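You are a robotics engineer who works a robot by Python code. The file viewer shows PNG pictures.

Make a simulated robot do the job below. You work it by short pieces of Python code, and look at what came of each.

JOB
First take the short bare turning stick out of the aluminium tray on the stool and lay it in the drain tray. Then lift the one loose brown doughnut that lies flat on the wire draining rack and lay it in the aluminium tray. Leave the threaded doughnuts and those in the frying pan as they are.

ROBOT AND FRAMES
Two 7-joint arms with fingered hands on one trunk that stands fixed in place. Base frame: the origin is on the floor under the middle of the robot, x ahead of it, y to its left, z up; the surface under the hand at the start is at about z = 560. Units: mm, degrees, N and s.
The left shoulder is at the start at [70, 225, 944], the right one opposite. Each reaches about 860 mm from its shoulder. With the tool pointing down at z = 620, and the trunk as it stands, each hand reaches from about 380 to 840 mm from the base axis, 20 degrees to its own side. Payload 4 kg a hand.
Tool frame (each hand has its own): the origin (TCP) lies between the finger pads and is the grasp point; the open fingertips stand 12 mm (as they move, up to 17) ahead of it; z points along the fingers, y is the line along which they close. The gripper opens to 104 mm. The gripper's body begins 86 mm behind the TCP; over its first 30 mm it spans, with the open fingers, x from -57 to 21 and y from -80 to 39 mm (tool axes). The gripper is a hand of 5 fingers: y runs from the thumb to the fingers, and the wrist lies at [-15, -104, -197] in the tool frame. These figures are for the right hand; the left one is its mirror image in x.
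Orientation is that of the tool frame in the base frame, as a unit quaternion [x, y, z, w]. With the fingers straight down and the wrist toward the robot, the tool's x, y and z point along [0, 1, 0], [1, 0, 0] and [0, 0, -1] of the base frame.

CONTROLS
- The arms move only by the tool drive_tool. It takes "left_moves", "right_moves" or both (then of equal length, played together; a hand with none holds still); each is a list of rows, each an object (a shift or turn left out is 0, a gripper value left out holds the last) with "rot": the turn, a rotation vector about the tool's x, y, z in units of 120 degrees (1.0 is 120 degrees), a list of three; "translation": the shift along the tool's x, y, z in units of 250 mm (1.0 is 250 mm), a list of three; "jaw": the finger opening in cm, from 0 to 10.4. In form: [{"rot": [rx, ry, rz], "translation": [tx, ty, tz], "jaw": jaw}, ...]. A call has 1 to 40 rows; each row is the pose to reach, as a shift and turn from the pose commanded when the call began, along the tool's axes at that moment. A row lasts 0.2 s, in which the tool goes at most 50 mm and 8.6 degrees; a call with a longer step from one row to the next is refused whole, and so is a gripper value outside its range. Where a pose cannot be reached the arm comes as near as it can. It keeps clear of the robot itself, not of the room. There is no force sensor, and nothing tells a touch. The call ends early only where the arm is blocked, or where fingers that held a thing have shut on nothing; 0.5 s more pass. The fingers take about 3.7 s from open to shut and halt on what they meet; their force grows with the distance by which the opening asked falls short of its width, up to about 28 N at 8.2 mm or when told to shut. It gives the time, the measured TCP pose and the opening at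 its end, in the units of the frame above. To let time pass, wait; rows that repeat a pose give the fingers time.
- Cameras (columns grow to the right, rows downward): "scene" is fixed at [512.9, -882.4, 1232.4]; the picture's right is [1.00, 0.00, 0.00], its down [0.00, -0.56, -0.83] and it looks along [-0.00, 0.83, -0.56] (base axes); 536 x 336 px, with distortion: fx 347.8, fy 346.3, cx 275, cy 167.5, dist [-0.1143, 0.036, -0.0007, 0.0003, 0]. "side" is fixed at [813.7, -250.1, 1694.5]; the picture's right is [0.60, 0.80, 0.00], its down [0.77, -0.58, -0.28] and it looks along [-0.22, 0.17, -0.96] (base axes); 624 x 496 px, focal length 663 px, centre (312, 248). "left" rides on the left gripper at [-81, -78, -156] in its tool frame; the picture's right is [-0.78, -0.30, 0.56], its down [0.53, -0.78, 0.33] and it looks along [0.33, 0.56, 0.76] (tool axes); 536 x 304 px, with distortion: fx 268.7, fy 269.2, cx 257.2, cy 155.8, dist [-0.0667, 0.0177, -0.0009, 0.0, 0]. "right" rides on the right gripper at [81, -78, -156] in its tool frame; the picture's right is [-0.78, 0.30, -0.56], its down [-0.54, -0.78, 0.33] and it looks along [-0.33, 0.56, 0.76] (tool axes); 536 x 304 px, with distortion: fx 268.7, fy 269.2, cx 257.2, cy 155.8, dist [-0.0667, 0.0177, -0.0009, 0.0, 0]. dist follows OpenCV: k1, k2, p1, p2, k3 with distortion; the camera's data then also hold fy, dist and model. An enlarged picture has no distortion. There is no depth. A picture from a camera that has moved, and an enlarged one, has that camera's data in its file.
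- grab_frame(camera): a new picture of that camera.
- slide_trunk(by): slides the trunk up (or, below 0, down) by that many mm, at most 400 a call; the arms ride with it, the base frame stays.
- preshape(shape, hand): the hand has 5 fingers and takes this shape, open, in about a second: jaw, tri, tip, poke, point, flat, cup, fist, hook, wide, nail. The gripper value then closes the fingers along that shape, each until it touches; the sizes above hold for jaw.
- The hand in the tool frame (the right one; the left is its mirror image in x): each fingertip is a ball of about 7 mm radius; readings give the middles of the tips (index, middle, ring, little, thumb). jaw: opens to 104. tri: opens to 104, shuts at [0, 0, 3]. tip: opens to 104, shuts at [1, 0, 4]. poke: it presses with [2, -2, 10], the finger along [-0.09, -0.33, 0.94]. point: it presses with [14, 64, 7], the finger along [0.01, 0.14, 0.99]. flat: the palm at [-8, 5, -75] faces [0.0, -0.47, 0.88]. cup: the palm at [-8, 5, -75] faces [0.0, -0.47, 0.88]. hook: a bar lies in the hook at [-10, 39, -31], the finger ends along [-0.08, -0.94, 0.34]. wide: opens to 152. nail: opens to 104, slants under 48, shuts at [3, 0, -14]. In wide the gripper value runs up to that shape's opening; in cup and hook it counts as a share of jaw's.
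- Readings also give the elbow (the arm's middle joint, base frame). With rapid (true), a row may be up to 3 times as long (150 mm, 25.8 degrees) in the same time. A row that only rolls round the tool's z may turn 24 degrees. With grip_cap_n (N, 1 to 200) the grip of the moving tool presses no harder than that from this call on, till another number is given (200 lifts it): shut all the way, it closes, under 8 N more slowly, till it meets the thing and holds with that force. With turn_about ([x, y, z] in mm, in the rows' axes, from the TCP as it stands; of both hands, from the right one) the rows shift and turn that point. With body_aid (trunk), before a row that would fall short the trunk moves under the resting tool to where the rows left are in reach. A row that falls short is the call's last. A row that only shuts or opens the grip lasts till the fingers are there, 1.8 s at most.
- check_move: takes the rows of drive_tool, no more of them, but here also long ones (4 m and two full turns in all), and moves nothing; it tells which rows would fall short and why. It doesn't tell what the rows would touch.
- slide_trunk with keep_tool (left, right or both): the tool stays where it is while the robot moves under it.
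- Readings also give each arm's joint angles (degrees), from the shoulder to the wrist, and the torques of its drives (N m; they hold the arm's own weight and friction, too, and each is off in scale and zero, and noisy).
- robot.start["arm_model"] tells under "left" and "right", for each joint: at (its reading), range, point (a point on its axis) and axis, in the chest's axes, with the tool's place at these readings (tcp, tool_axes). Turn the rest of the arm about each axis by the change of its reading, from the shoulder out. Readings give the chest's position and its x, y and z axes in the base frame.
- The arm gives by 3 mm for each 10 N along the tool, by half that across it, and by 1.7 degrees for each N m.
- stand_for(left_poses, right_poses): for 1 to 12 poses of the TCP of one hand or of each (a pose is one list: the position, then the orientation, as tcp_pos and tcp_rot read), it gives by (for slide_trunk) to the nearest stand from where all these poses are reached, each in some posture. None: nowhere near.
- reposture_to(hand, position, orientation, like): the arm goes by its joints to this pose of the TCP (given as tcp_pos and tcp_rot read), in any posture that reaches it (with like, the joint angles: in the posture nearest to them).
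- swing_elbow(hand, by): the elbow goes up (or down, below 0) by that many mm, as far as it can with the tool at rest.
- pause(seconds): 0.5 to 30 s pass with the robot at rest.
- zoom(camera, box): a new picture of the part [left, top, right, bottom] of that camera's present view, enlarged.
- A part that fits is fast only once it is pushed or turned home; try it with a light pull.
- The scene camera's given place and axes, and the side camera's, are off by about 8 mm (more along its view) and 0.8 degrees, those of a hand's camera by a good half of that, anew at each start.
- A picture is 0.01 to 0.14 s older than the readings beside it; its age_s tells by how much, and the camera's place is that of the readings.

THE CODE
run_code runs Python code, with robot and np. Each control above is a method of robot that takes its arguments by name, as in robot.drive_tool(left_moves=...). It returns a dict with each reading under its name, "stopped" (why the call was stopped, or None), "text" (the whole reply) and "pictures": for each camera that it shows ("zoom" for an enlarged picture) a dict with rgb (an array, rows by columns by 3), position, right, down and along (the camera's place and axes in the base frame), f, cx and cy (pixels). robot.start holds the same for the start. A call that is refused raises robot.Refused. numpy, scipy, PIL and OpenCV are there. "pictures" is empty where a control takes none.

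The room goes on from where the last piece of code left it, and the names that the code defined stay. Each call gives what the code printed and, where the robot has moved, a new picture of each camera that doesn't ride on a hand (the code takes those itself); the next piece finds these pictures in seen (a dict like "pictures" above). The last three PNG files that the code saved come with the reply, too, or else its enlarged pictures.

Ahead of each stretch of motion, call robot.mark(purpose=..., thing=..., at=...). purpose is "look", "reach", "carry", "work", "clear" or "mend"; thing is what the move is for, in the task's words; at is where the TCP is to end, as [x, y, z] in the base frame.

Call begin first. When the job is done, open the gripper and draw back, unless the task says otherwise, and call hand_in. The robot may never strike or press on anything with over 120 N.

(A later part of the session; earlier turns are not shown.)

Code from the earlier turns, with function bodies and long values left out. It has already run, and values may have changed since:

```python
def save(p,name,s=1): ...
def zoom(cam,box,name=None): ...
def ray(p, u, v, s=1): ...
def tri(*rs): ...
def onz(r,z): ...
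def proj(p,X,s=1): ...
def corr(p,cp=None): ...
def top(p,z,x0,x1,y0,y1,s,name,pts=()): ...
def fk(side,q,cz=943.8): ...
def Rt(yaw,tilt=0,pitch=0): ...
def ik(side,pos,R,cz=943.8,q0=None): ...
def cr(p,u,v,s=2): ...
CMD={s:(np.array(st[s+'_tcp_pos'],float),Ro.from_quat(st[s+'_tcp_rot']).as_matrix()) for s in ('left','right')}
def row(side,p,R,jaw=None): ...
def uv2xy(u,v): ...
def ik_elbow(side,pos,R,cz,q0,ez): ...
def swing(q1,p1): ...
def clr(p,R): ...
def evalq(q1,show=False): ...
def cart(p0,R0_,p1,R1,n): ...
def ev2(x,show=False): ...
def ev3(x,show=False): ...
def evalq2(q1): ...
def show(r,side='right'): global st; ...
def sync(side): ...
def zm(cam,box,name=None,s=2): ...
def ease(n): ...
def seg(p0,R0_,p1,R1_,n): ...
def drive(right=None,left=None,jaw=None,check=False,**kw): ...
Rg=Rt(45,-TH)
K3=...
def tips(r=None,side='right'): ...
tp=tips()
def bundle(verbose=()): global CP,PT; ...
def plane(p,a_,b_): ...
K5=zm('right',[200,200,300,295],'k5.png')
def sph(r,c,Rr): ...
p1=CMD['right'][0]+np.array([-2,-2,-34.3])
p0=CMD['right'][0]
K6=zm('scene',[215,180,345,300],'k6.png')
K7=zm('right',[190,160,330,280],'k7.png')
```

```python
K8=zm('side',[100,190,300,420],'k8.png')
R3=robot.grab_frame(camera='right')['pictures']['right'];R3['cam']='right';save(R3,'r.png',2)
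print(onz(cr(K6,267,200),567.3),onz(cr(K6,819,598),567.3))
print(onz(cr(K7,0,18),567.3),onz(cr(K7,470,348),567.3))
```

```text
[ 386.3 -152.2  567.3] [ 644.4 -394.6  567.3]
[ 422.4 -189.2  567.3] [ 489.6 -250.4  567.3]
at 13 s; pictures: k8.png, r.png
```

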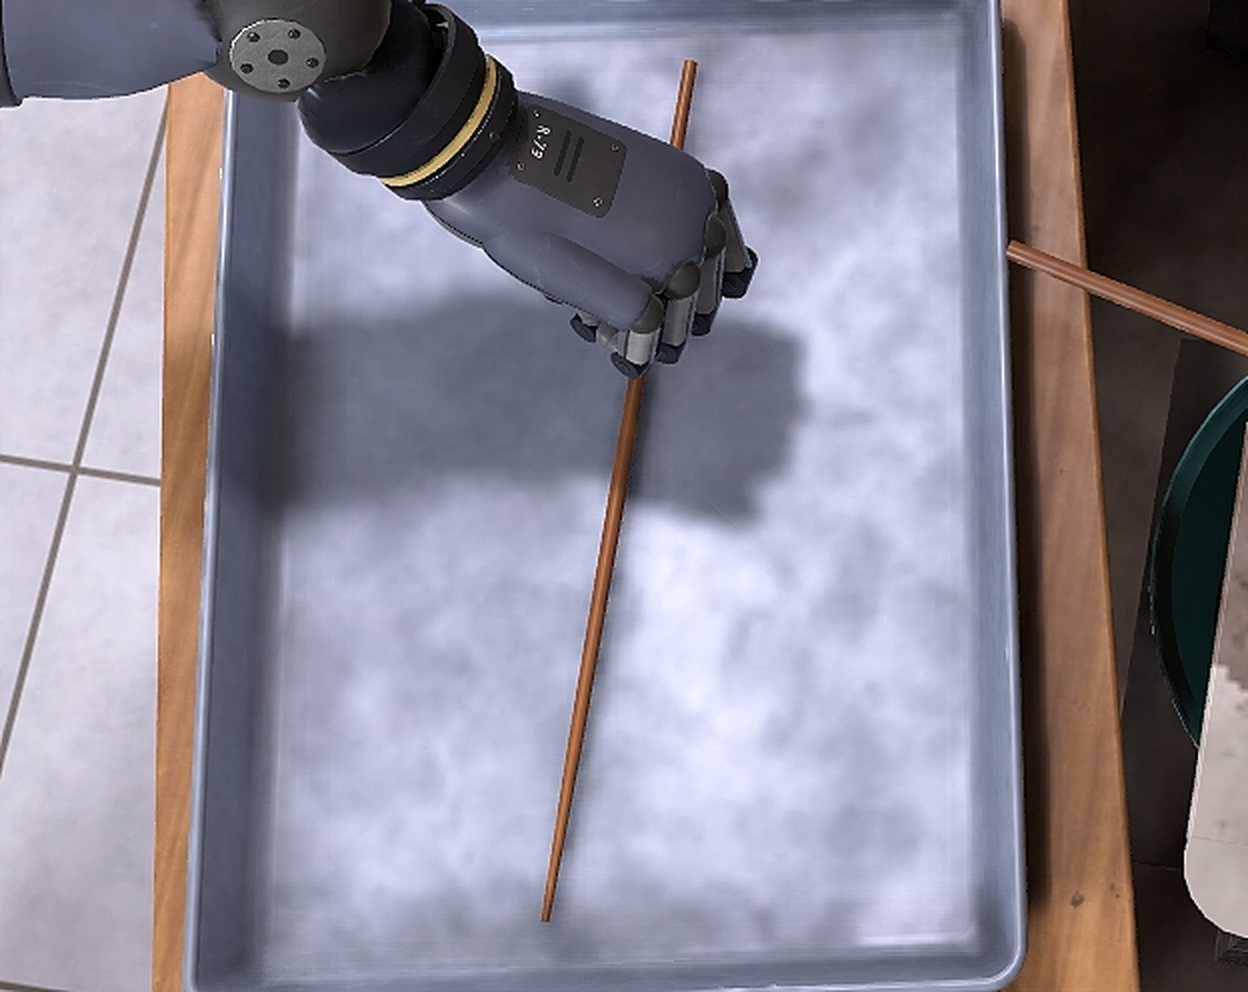

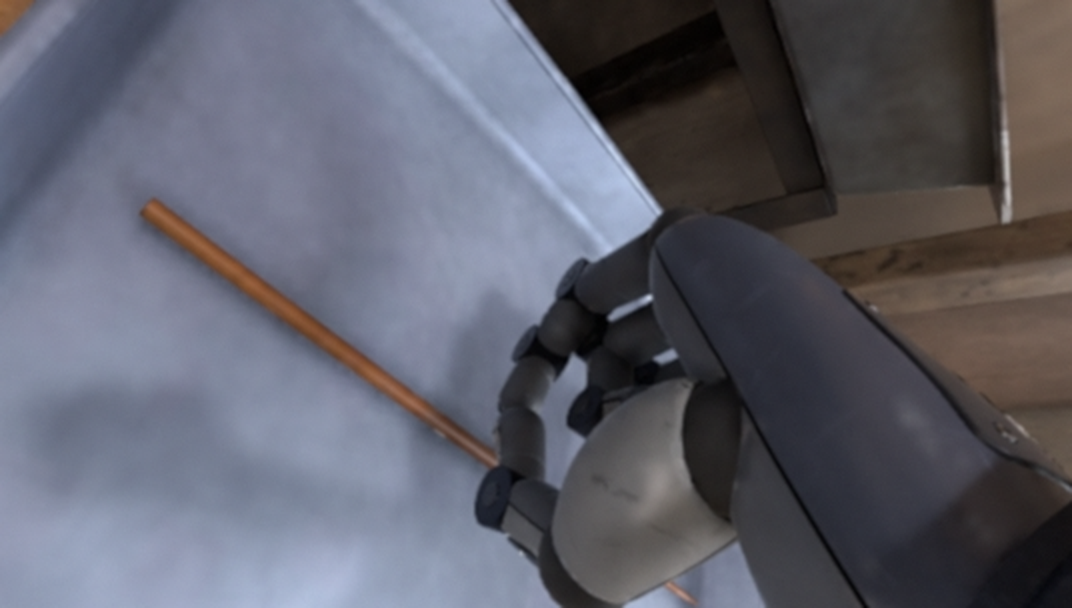

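```python
ra=tri(cr(K6,267,200),cr(K8,690,62),cr(R3,146,207));rb=tri(cr(K6,819,598),cr(K8,545,921));print(ra,rb)
a=ra[0].copy();b=rb[0].copy();a[2]=b[2]=567.3;sd=(b-a)/np.linalg.norm(b-a);yaw=np.degrees(np.arctan2(sd[1],sd[0]))+90;print(yaw)
T,TH=145,28
PIN=np.array([1,0,3.5])
Rg=Rt(yaw,-TH);gg=a+sd*T;gg[2]=570.5;pg=gg-Rg@PIN;print(pg,pg+Rg@[81,-78,-156])
phi=18;e0=uv2xy(464,-328);g=np.r_[e0+T*np.array([np.cos(np.radians(phi)),np.sin(np.radians(phi))]),732]
Rp=Rt(phi+90,-TH);pp=g-Rp@PIN;print(pp,np.linalg.norm(pp+Rp@np.array([-15,-104,-197])-[70.5,-224.8,944]))
c=drive([(pg,Rg),(pg+[0,0,250],Rg),(pp+[0,0,70],Rp),(pp,Rp)],check=True)
if 'every row' in c['text']:
    robot.mark(purpose='mend',thing='short bare turning stick',at=pg.round().tolist())
    r=robot.preshape(shape='tip',hand='right');show(r)
    r=drive(seg(*CMD['right'],pg+[0,0,11],Rg,14),jaw=19,grip_cap_n=8)
    print(tips().round(1))
    K6=zm('scene',[238,210,298,250],'k6.png')
    K7=zm('right',[190,160,330,280],'k7.png')
```

```text
(array([ 386.1, -153.4,  567.2]), [1.0, 0.6, 1.4]) (array([ 644.3, -393.9,  566.5]), [0.2, 0.2])
47.032704597719736
[ 491.64644299 -251.7110749   574.05978814] [ 332.5587373  -210.12389253  673.77241604]
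[697.20876966 140.73907082 735.55978814] 632.3285582530768
every row is in reach
stopped None t 13.8 chest [0.5, 1.4, 944.0]
right_tcp_pos [473.7, -229.8, 589.6]
right_tcp_rot [0.379, 0.912, -0.061, 0.147]
right_width 94.7
right_fingertips [[0.2, 55.6, 3.2], [-9.1, -4.0, -47.0], [-25.4, -5.5, -58.1], [-36.4, -8.1, -64.3], [0.8, -57.4, 1.9]]
right_joint angles [54.1, 66.2, -81.7, 123.3, 32.4, -47.5, 23.3]
right_joint torques [10.28, 5.61, 6.59, 3.23, -0.41, 0.44, 0.05]
right_elbow [193.3, -519.2, 855.7]
stopped None t 17.0 chest [0.6, 1.4, 944.0]
right_tcp_pos [490.9, -251.7, 584.2]
right_tcp_rot [0.357, 0.903, -0.088, 0.223]
right_width 17.3
right_fingertips [[0.3, 16.6, 4.4], [-9.1, -4.0, -47.0], [-24.5, -7.1, -54.5], [-36.9, -9.1, -60.9], [-0.2, -18.4, 2.9]]
right_joint angles [51.8, 65.9, -81.8, 122.0, 21.5, -47.8, 22.7]
right_joint torques [10.88, 6.05, 6.61, 2.99, -0.45, 0.4, 0.05]
right_elbow [189.8, -516.0, 853.9]
cmd [ 491.6 -251.7  585.1] rot err [0.1 0.3 0.2]
[[ 503.6 -240.8  580.2]
 [ 478.1 -245.2  630. ]
 [ 483.3 -254.4  643.8]
 [ 487.8 -261.3  655.3]
 [ 479.4 -266.2  581.7]]
at 17 s; pictures: scene, side, k6.png, k7.png
```

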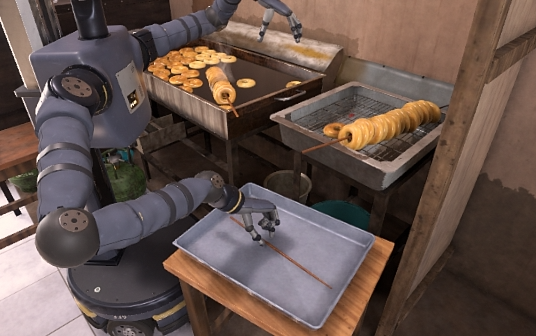

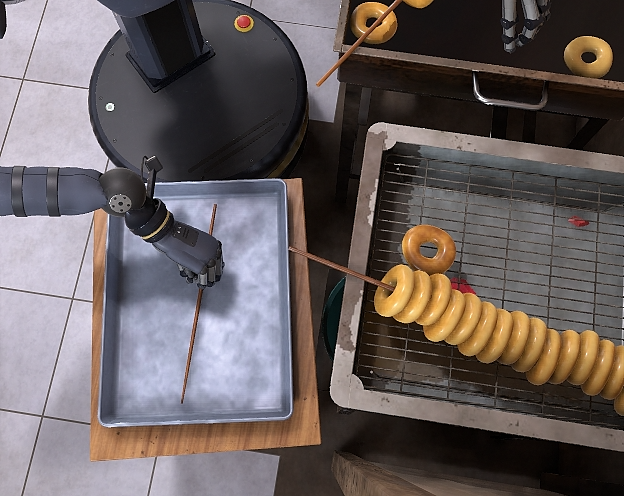

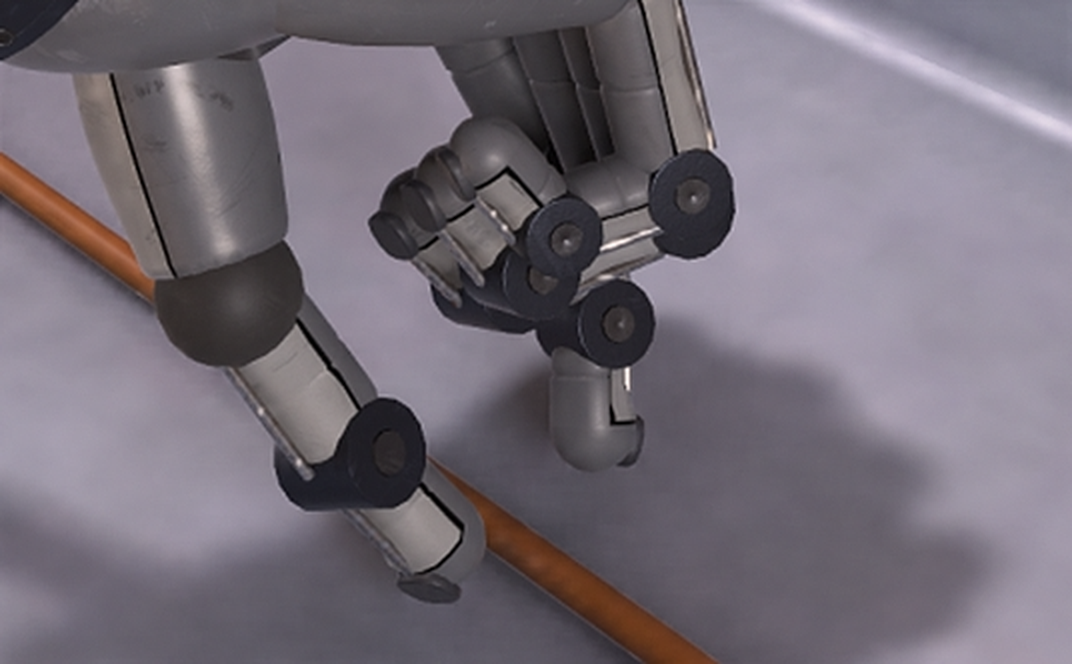

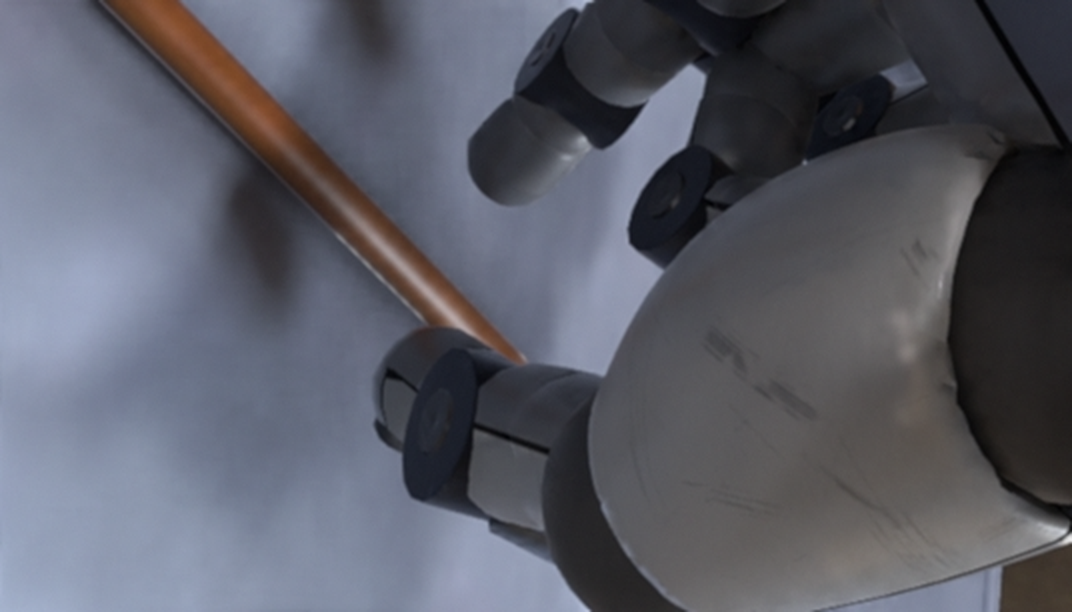

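```python
p1=CMD['right'][0]+np.array([0.3,0.4,-11.0])
r=drive(seg(*CMD['right'],p1,Rg,3));print(tips().round(1)[[0,4]])
r=drive([CMD['right']],jaw=0,grip_cap_n=8);print(tips().round(1)[[0,4]])
K6=zm('scene',[238,210,298,250],'k6.png')
K7=zm('right',[190,160,330,280],'k7.png')
```

```text
stopped None t 18.1 chest [0.1, 1.6, 944.1]
right_tcp_pos [492.2, -251.1, 576.2]
right_tcp_rot [0.358, 0.902, -0.089, 0.224]
right_width 17.4
right_fingertips [[-0.1, 16.3, 4.8], [-9.1, -4.0, -47.0], [-24.5, -7.1, -54.5], [-36.9, -9.1, -60.9], [-0.2, -18.4, 2.9]]
right_joint angles [50.7, 65.3, -81.9, 120.9, 19.8, -47.1, 23.4]
right_joint torques [8.35, 5.68, 5.33, 2.52, -0.35, 0.03, 0.1]
right_elbow [194.0, -514.8, 845.8]
cmd [ 491.9 -251.3  574.1] rot err [0.2 0.1 0.3]
[[ 505.1 -240.8  572. ]
 [ 480.7 -265.5  573.7]]
stopped None t 19.2 chest [0.2, 1.7, 944.0]
right_tcp_pos [492.8, -249.5, 576.7]
right_tcp_rot [0.358, 0.902, -0.087, 0.227]
right_width 0.0
right_fingertips [[1.2, 7.0, 5.2], [-8.7, -4.7, -49.7], [-25.1, -7.2, -56.6], [-35.9, -8.8, -64.1], [0.7, -5.7, 2.9]]
right_joint angles [50.5, 65.3, -81.7, 120.9, 19.2, -46.9, 23.8]
right_joint torques [7.62, 7.19, 3.97, 2.24, 0.2, -0.26, 0.03]
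right_elbow [194.0, -514.8, 845.8]
cmd [ 491.9 -251.3  574.1] rot err [-0.2 -0.1  0.4]
[[ 498.6 -245.3  571.6]
 [ 489.5 -254.2  573.8]]
at 19 s; pictures: scene, side, k6.png, k7.png
```

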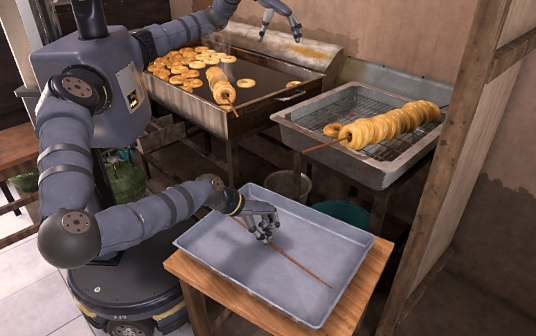

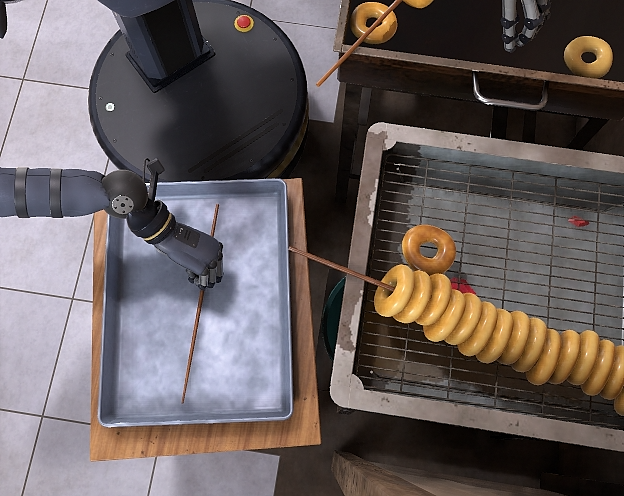

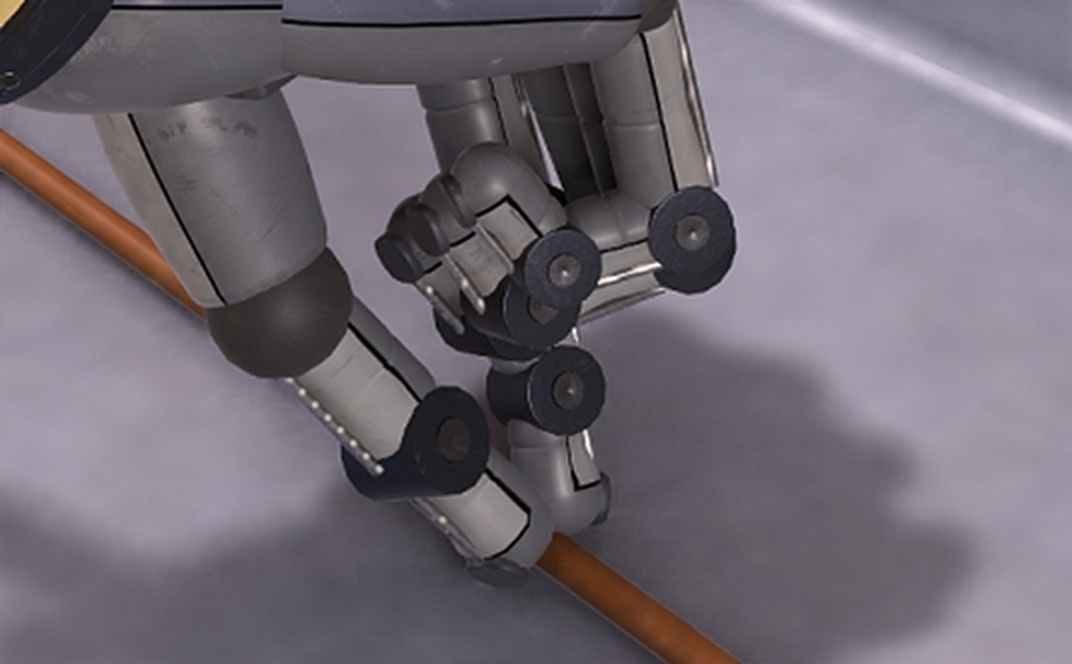

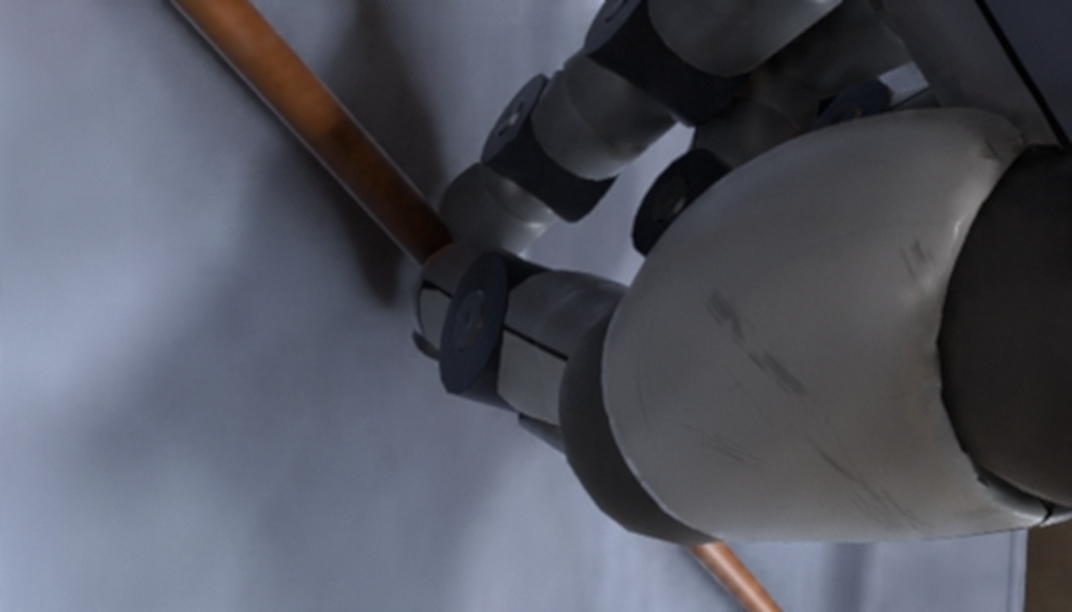

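```python
def stick_line(p,roi=None,dbg=False):
    im=p['rgb'].astype(float);m=((im[...,0]-im[...,2])/(im[...,0]+im[...,2]+10)>0.17)
    if roi is not None:
        mm=np.zeros_like(m)
        for x0,y0,x1,y1 in roi: mm[y0//2:y1//2,x0//2:x1//2]=1
        m&=mm
    return m
def centre_pts(p,rois):
    m=stick_line(p);P=[];W=[]
    for x0,y0,x1,y1 in rois:
        for y in range(y0//2,y1//2):
            xs=np.nonzero(m[y,x0//2:x1//2])[0]+x0//2
            if len(xs)>3: P.append([(xs.min()+xs.max())/2,y]);W.append(xs.max()-xs.min()+1)
    return np.array(P),np.array(W)
def fitplane(p,P):
    q=corr(p);Dd=np.array([ray(q,u,v)[1] for u,v in P]);nn=np.linalg.svd(Dd)[2][-1];return nn,nn@q['position']
P6,W6=centre_pts(K6,[(0,180,200,240),(540,575,800,660)]);P7,W7=centre_pts(K7,[(150,0,450,200),(680,555,800,605)])
n1,c1=fitplane(K6,P6);n2,c2=fitplane(K7,P7)
tp=tips();mid=(tp[0]+tp[4])/2
X=np.linalg.solve(np.array([n1,n2,sd]),[c1,c2,sd@mid]);print(X.round(1),tp[[0,4]].round(1),np.cross(n1,n2)/np.linalg.norm(np.cross(n1,n2)),n1,n2)
K8=zm('side',[100,190,300,420])
P8,W8=centre_pts(K8,[(650,70,740,130),(520,460,700,900)]);n3,c3=fitplane(K8,P8)
print(np.linalg.solve(np.array([n1,n3,sd]),[c1,c3,sd@mid]).round(1),np.linalg.solve(np.array([n2,n3,sd]),[c2,c3,sd@mid]).round(1))
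print(W6[-30:].mean(),W7[80:100].mean(),K6['f'],K7['f'],np.linalg.norm(mid-corr(K6)['position']))
print([proj(corr(K6),tp[i],2).round() for i in (0,4)],[proj(corr(K7),tp[i],2).round() for i in (0,4)])
```

```text
[ 503.8 -239.3  546.6] [[ 498.6 -245.3  571.6]
 [ 489.5 -254.2  573.8]] [ 0.3895812  -0.80049053  0.45545736] [-0.57871828 -0.59747337 -0.55507723] [-0.56723101 -0.59815162 -0.56609507]
[ 494.2 -249.6  567.8] [ 494.1 -249.7  567.3]
36.03333333333333 26.75 2833.2 673.0 920.5690936389212
[array([557., 495.]), array([498., 526.])] [array([474., 207.]), array([457., 288.])]
at 19 s; pictures: 076_zoom.png
```

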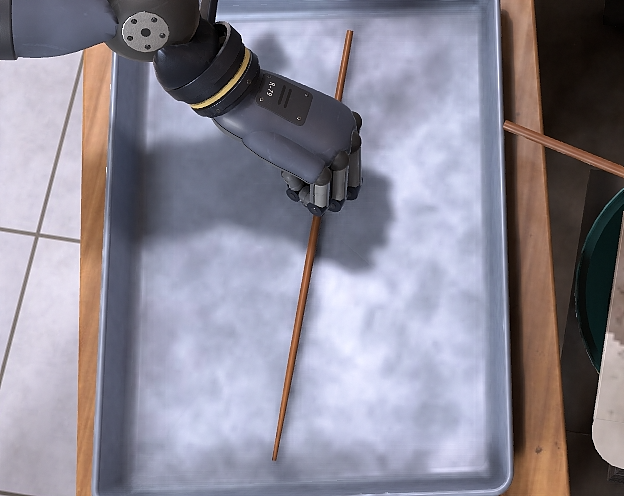

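```python
p0=CMD['right'][0]
r=drive([(p0+[0,0,z],Rg) for z in (0.3,0.8,1.3,1.8)],jaw=0,grip_cap_n=3);print(tips().round(1)[[0,4]])
K6=zm('scene',[238,210,298,250],'k6.png')
K7=zm('right',[190,160,330,280],'k7.png')
```

```text
stopped None t 20.5 chest [0.3, 1.6, 944.0]
right_tcp_pos [492.0, -251.1, 579.2]
right_tcp_rot [0.358, 0.902, -0.089, 0.225]
right_width 0.0
right_fingertips [[2.2, 6.5, 5.2], [-9.3, -2.4, -53.6], [-25.2, -6.6, -60.5], [-37.9, -7.3, -67.1], [-0.9, -4.1, 1.7]]
right_joint angles [50.7, 65.4, -81.7, 121.1, 19.7, -47.1, 23.4]
right_joint torques [8.31, 7.06, 4.6, 2.46, -0.05, -0.13, 0.08]
right_elbow [192.1, -517.0, 846.1]
cmd [ 491.9 -251.3  575.9] rot err [ 0.1 -0.   0.3]
[[ 496.8 -246.7  573.6]
 [ 490.3 -255.2  578.1]]
at 20 s; pictures: scene, side, k6.png, k7.png
```

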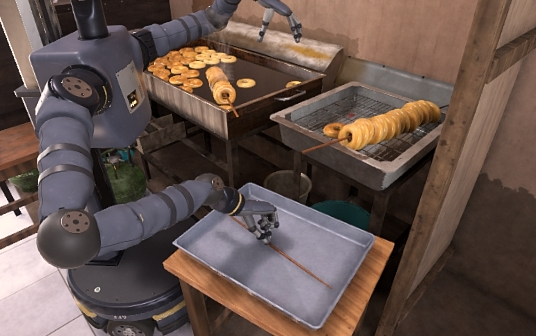

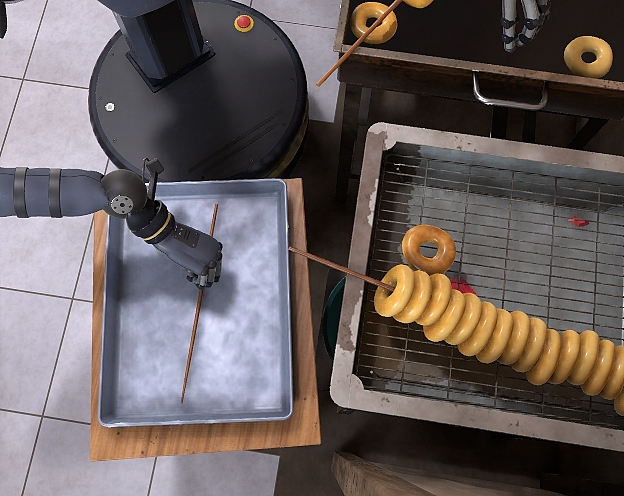

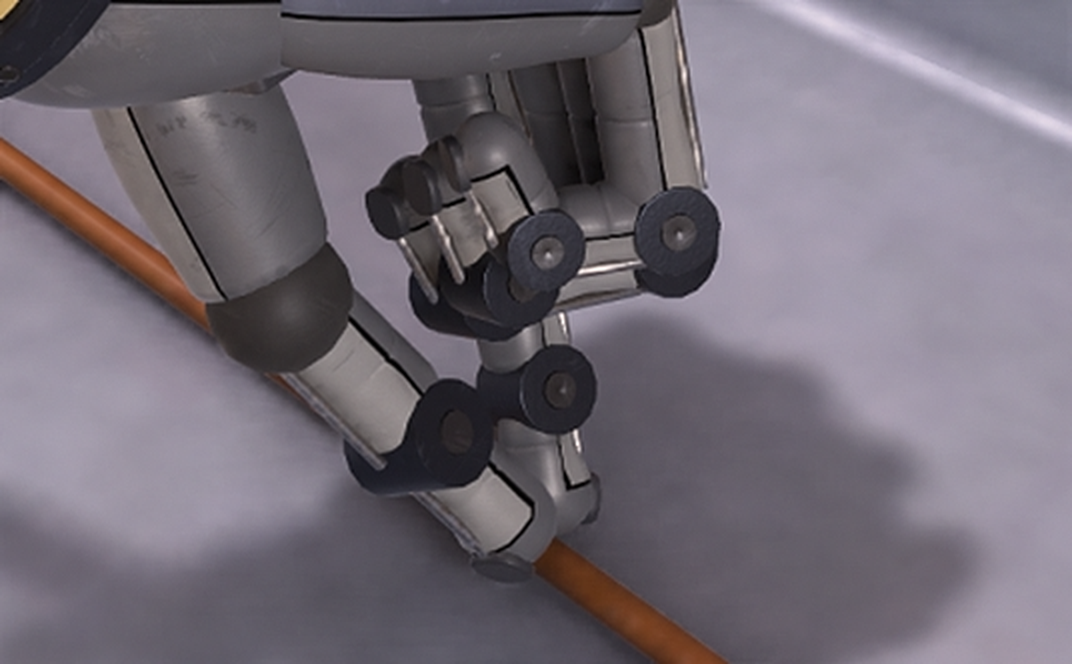

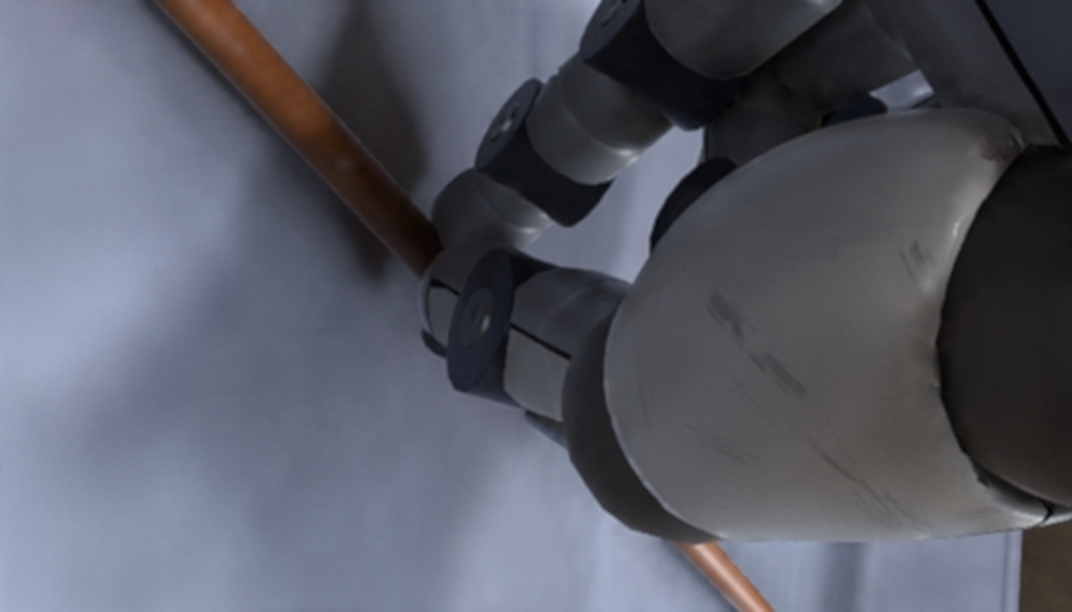

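```python
T=75;PIN=np.array([3,-1.5,-10.])
gg=a+sd*T
robot.mark(purpose='mend',thing='short bare turning stick',at=[round(gg[0]+2),round(gg[1]),557])
p0=CMD['right'][0]
r=drive([(p0+[0,0,z],Rg) for z in (6,15)])
K8=zm('side',[100,190,300,420],'k8.png')
P8,W8=centre_pts(K8,[(650,70,740,120),(520,460,700,900)]);n3,c3=fitplane(K8,P8)
def online(X,nn,c):
    h=np.array([nn[0],nn[1],0]);return X+h*(c-nn@X)/(h@h)
a=online(a,n3,c3);b=online(b,n3,c3);sd=(b-a)/np.linalg.norm(b-a);yaw=np.degrees(np.arctan2(sd[1],sd[0]))+90;print(a,b,yaw)
Rg=Rt(yaw);gg=a+sd*T;pg=gg-Rg@PIN;print(pg)
assert abs(yaw-47)<5
for phi,th in ((14,3),(13,2),(12,0)):
    e0=uv2xy(458,-330);g=np.r_[e0+T*np.array([np.cos(np.radians(phi)),np.sin(np.radians(phi))]),730]
    Rp=Rt(phi+90,-th);pp=g-Rp@PIN;print(pp,np.linalg.norm(pp+Rp@np.array([-15,-104,-197])-[70.5,-224.8,944]))
    c=drive([(pg,Rg),(pg+[0,0,250],Rg),(pp+[0,0,60],Rp),(pp,Rp)],check=True)
```

```text
stopped None t 21.3 chest [0.4, 1.5, 944.0]
right_tcp_pos [491.3, -253.2, 590.5]
right_tcp_rot [0.357, 0.903, -0.089, 0.224]
right_width 0.0
right_fingertips [[2.1, 5.2, 4.1], [-9.3, -2.4, -53.6], [-25.2, -6.6, -60.5], [-37.9, -7.3, -67.1], [-0.8, -5.4, 3.1]]
right_joint angles [52.0, 66.3, -81.2, 122.7, 22.1, -48.3, 22.3]
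right_joint torques [10.58, 6.22, 6.52, 3.31, -0.49, 0.26, 0.06]
right_elbow [189.5, -519.0, 851.1]
cmd [ 491.9 -251.3  590.9] rot err [0.1 0.1 0.1]
[ 386.0609098  -153.44122435  567.3       ] [ 642.09738414 -396.22286917  567.3       ] 46.522132193756505
[ 443.69295801 -206.02256154  557.3       ]
[633.02415166 110.96063694 720.17071252] 638.0414366406391
every row is in reach
[633.20185162 109.59550101 720.11079022] 639.30781114608
every row is in reach
[633.1837889  108.19400128 720.        ] 643.7710046546206
right hand would fall short: row 3, 4 (row 3: the arm is stretched; short by 4.0 mm and 1.0 degrees; no clear posture reaches the last pose from here; it does with the tool turned by [3.0, -15.0, 0.0] degrees about the base axes; with body_aid the robot looks for a place from which the rows are in reach)
at 21 s; pictures: scene, side, k8.png
```

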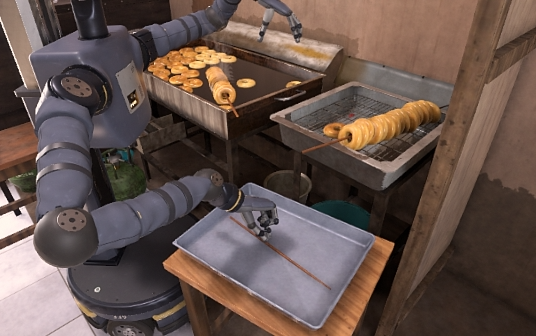

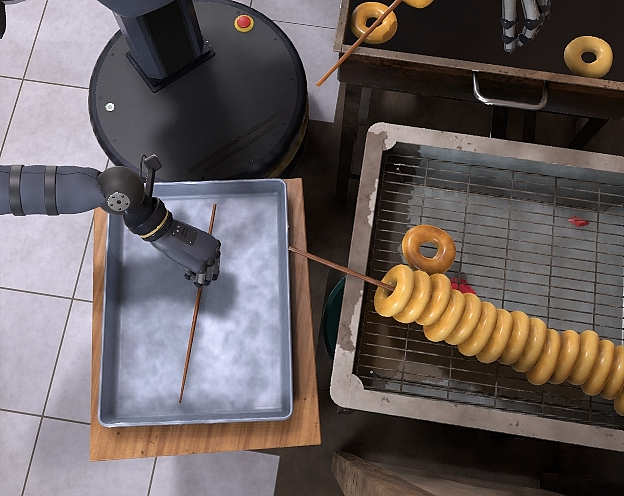

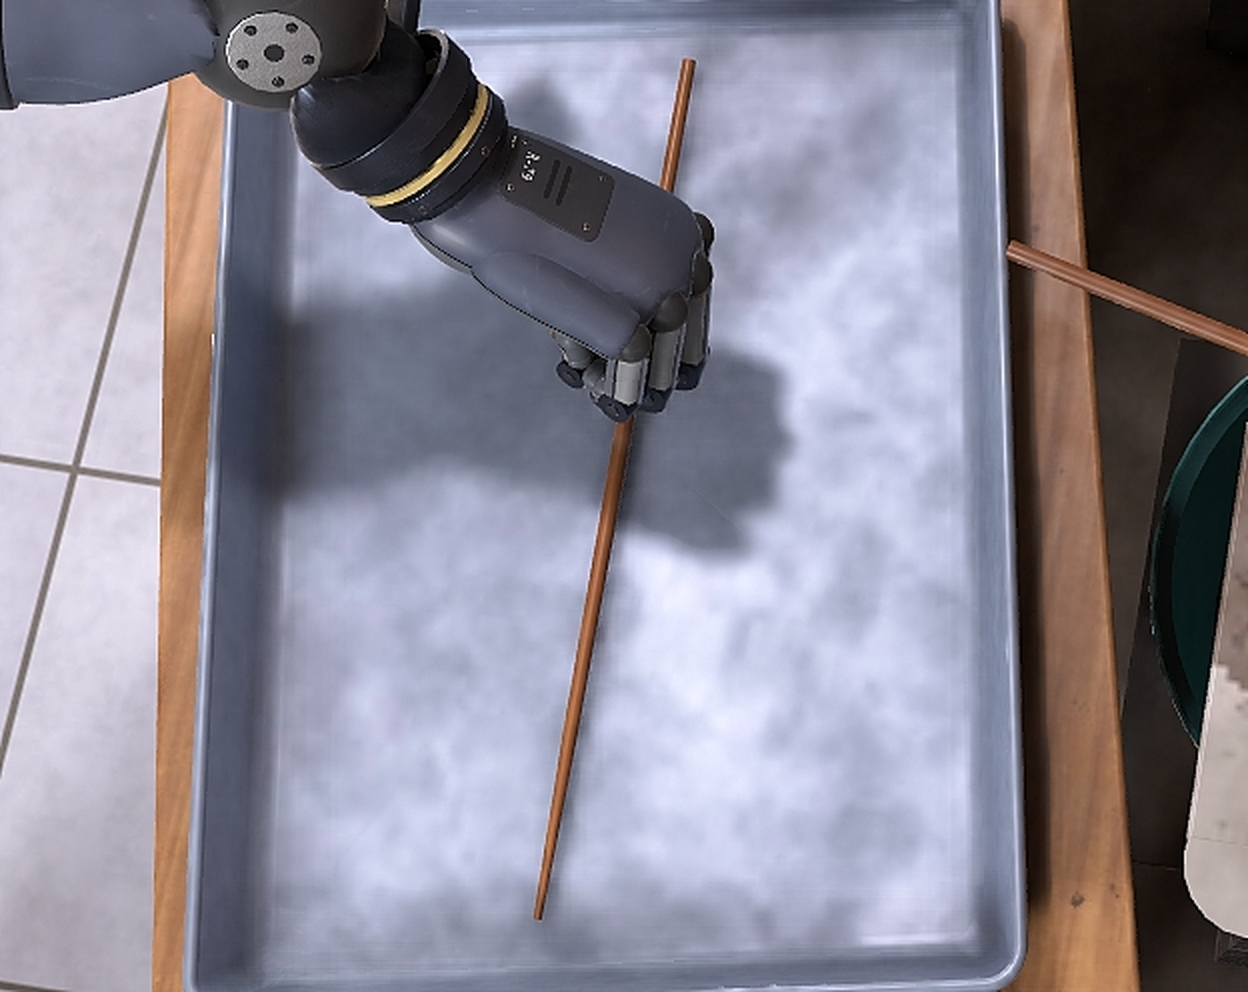

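```python
r=robot.preshape(shape='nail',hand='right')
p1=pg.copy();p1[2]=580;p2=pg.copy();p2[2]=558.0
r=drive(seg(*CMD['right'],p1,Rg,14)+seg(p1,Rg,p2,Rg,6),jaw=17,grip_cap_n=8)
print(tips().round(1)[[0,4]])
K6=zm('scene',[220,200,280,240],'k6.png')
K7=zm('right',[190,160,330,280],'k7.png')
```

```text
stopped None t 26.8 chest [-0.7, 0.8, 943.7]
right_tcp_pos [444.8, -205.8, 557.2]
right_tcp_rot [0.369, 0.93, 0.0, 0.001]
right_width 17.5
right_fingertips [[3.1, 16.1, -14.4], [-9.3, -3.7, -46.5], [-24.8, -6.7, -55.0], [-36.6, -8.6, -61.5], [2.1, -16.4, -14.8]]
right_joint angles [54.9, 65.8, -85.4, 116.5, 56.3, -35.7, 12.3]
right_joint torques [10.31, 6.38, 6.48, 2.82, -0.07, 0.75, 0.0]
right_elbow [195.9, -518.2, 857.3]
cmd [ 443.7 -206.   558. ] rot err [-0.  -0.1 -0.2]
[[ 453.6 -191.9  571.6]
 [ 432.  -216.3  572. ]]
at 27 s; pictures: scene, side, k6.png, k7.png
```

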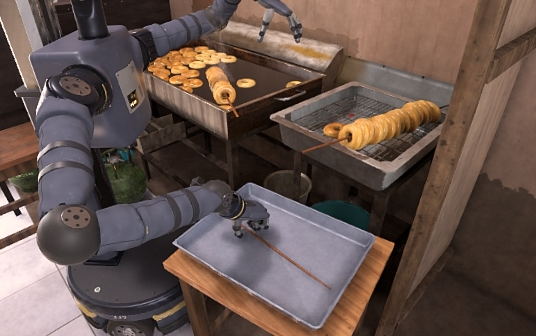

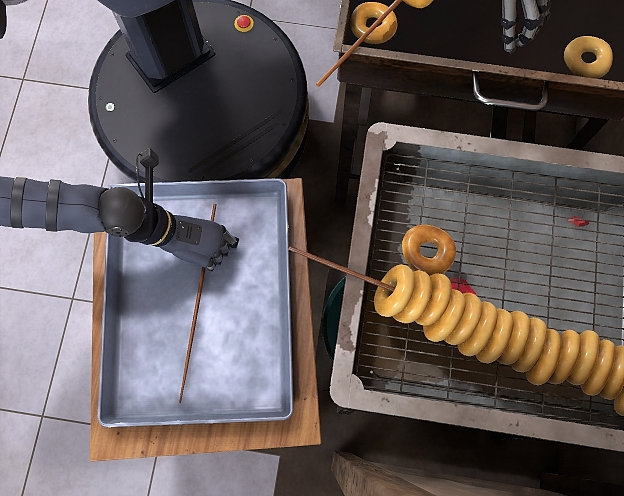

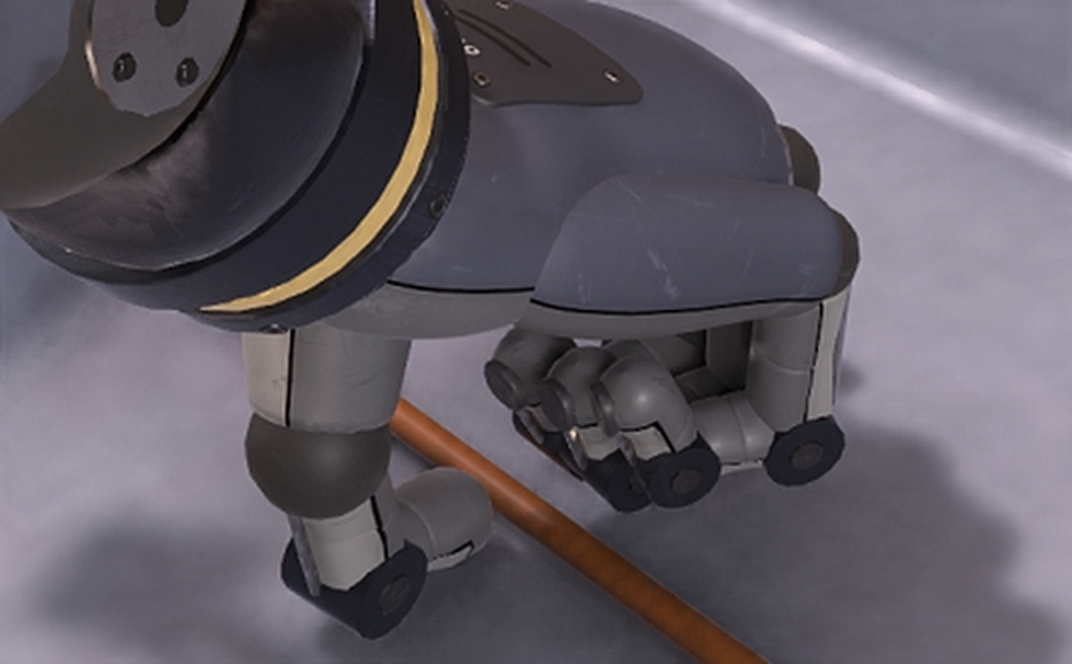

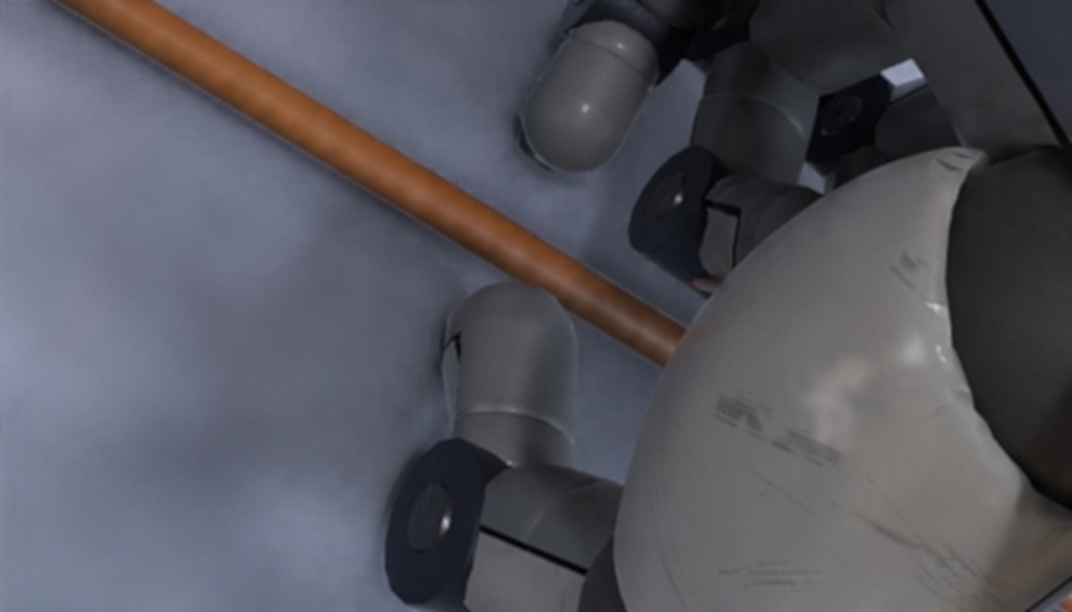

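```python
for i in range(4):
    r=drive([(CMD['right'][0]+[0,0,-1.5],Rg)])
    lag=r['right_tcp_pos'][2]-CMD['right'][0][2];print('lag',round(lag,1),tips().round(1)[[0,4]])
    if lag>0.7 or r['right_joint torques'][0]<9.0: break
```

```text
stopped None t 27.2 chest [-0.9, 0.8, 943.7]
right_tcp_pos [445.4, -205.7, 556.7]
right_tcp_rot [0.37, 0.929, 0.001, 0.001]
right_width 17.5
right_fingertips [[3.1, 16.1, -14.4], [-9.3, -3.7, -46.5], [-24.8, -6.7, -55.0], [-36.6, -8.6, -61.5], [2.1, -16.4, -14.8]]
right_joint angles [54.8, 65.8, -85.4, 116.3, 56.1, -35.6, 12.3]
right_joint torques [9.55, 5.23, 5.95, 2.41, -0.05, 0.59, -0.04]
right_elbow [195.9, -518.2, 857.3]
cmd [ 443.7 -206.   556.5] rot err [-0.1 -0.1 -0. ]
lag 0.2 [[ 454.2 -191.9  571.1]
 [ 432.6 -216.2  571.5]]
stopped None t 27.6 chest [-1.1, 0.9, 943.8]
right_tcp_pos [445.5, -205.3, 556.5]
right_tcp_rot [0.369, 0.929, 0.0, 0.002]
right_width 17.2
right_fingertips [[3.4, 14.7, -14.4], [-8.9, -4.0, -47.1], [-24.8, -6.7, -55.0], [-36.6, -8.6, -61.5], [2.1, -16.4, -14.8]]
right_joint angles [54.7, 65.7, -85.3, 116.2, 56.1, -35.5, 12.3]
right_joint torques [8.79, 5.58, 5.32, 2.07, -0.18, 0.28, 0.01]
right_elbow [196.5, -518.4, 857.8]
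cmd [ 443.7 -206.   555. ] rot err [-0.1 -0.2 -0.2]
lag 1.5 [[ 453.1 -192.3  570.9]
 [ 432.7 -215.8  571.3]]
at 28 s; pictures: scene, side
```

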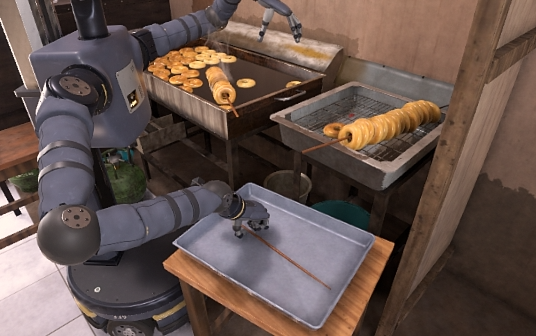

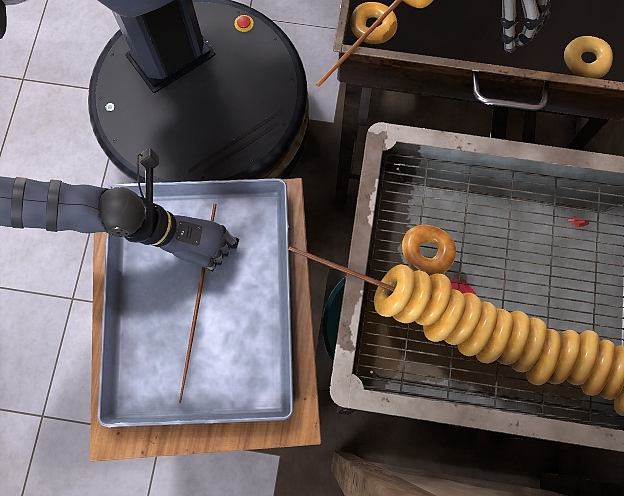

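```python
r=drive([CMD['right']],jaw=0,grip_cap_n=5)
print(tips().round(1)[[0,4]])
K6=zm('scene',[220,200,280,240],'k6.png')
K7=zm('right',[190,160,330,280],'k7.png')
```

```text
stopped None t 29.1 chest [-1.0, 1.0, 943.7]
right_tcp_pos [445.8, -205.0, 556.9]
right_tcp_rot [0.37, 0.929, 0.002, 0.002]
right_width 4.0
right_fingertips [[4.7, 7.1, -15.7], [-9.6, -3.7, -51.7], [-24.5, -7.0, -58.9], [-36.5, -8.3, -65.7], [3.1, -10.8, -16.3]]
right_joint angles [54.7, 65.7, -85.3, 116.1, 56.2, -35.3, 12.2]
right_joint torques [9.05, 6.68, 4.58, 2.32, 0.04, 0.06, -0.09]
right_elbow [196.5, -518.4, 857.8]
cmd [ 443.7 -206.   555. ] rot err [-0.3 -0.1 -0. ]
[[ 447.2 -196.6  572.6]
 [ 436.  -210.7  573.1]]
at 29 s; pictures: scene, side, k6.png, k7.png
```

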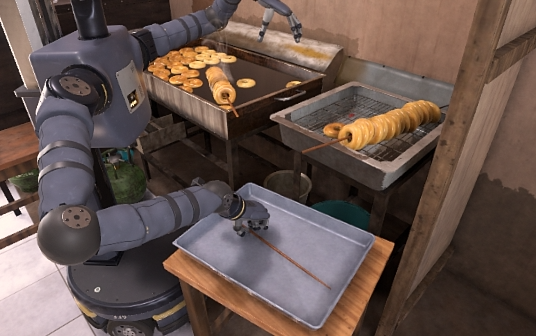

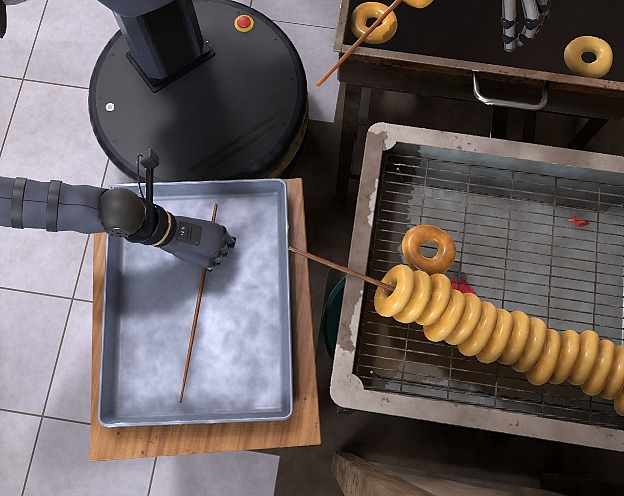

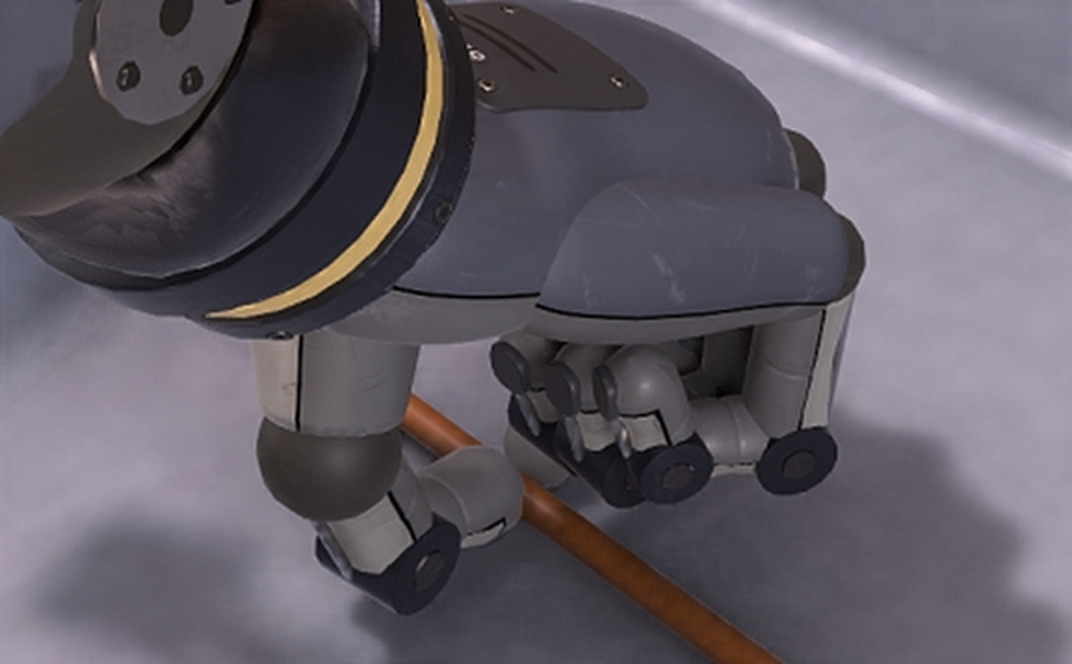

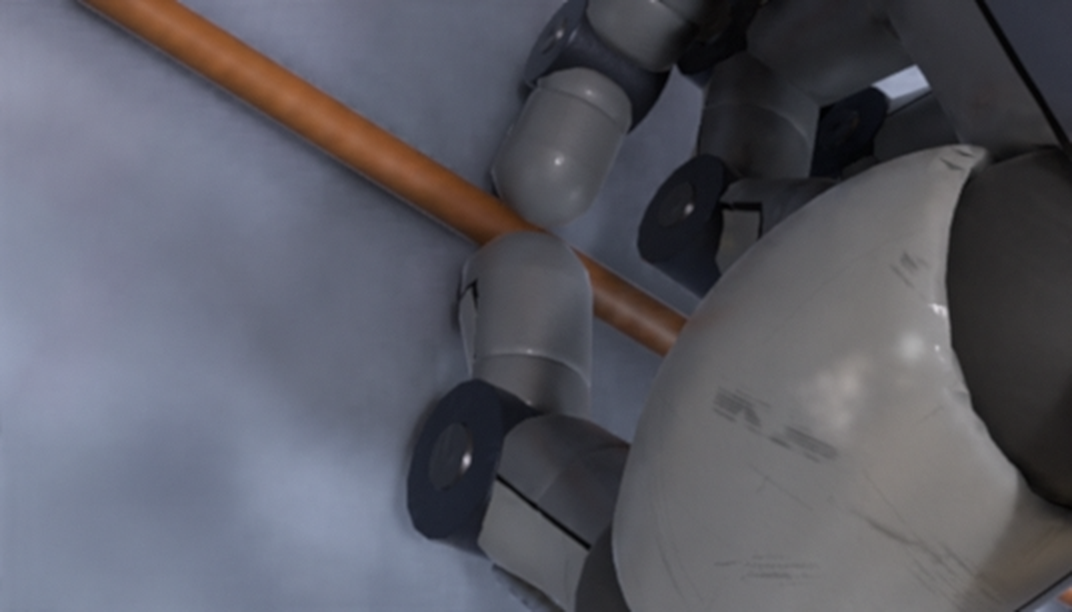

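```python
def measure_stick(K7,rois7,rois8=[(650,70,740,110),(520,460,700,900)]):
    P7,W7=centre_pts(K7,rois7);n2,c2=fitplane(K7,P7)
    K8=zm('side',[100,190,300,420],'k8.png',1)
    P8,W8=centre_pts(K8,rois8);n3,c3=fitplane(K8,P8)
    tp=tips();mid=(tp[0]+tp[4])/2
    X=np.linalg.solve(np.array([n2,n3,sd]),[c2,c3,sd@mid]);d=np.cross(n2,n3);d/=np.linalg.norm(d);d*=np.sign(d@sd)
    print('stick',X.round(1),d.round(3),'tips rel',((tp[[0,4]]-X)@Rg).round(1))
    return X,d
X,d=measure_stick(K7,[(60,10,520,190),(585,300,690,315)])
print([proj(corr(K7),tips()[i],2).round() for i in (0,4)])
```

```text
stick [ 441.7 -203.6  567.5] [ 0.724 -0.689  0.01 ] tips rel [[ 0.8  8.9 -5.1]
 [-0.8 -9.  -5.6]]
[array([554., 165.]), array([524., 298.])]
at 29 s; pictures: k8.png
```

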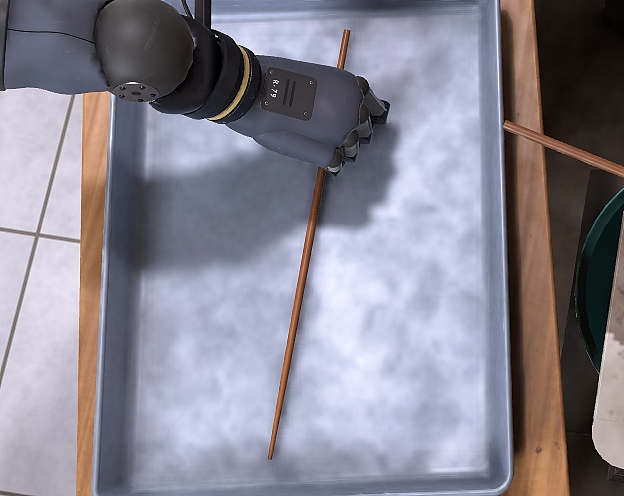

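```python
robot.mark(purpose='carry',thing='short bare turning stick',at=[633,111,720])
p0=CMD['right'][0]
r=drive([(p0+[0,0,z],Rg) for z in (6,14,22)])
print(tips().round(1)[[0,4]])
K6=zm('scene',[215,180,345,300],'k6.png')
K7=zm('right',[190,160,330,280],'k7.png')
```

```text
stopped None t 30.1 chest [-0.8, 0.8, 943.7]
right_tcp_pos [443.4, -206.0, 577.3]
right_tcp_rot [0.369, 0.929, -0.001, 0.001]
right_width 2.7
right_fingertips [[3.6, 7.0, -14.1], [-9.9, -2.9, -56.8], [-25.5, -5.1, -64.9], [-37.1, -7.0, -68.5], [2.0, -10.0, -15.6]]
right_joint angles [56.6, 67.2, -84.2, 118.6, 58.7, -37.9, 11.7]
right_joint torques [9.94, 5.39, 6.69, 2.62, -0.17, 0.77, 0.06]
right_elbow [190.9, -519.1, 862.5]
cmd [ 443.7 -206.   577. ] rot err [ 0.1 -0.1 -0.2]
[[ 445.6 -198.4  591.4]
 [ 435.1 -211.9  592.9]]
at 30 s; pictures: scene, side, k6.png, k7.png
```

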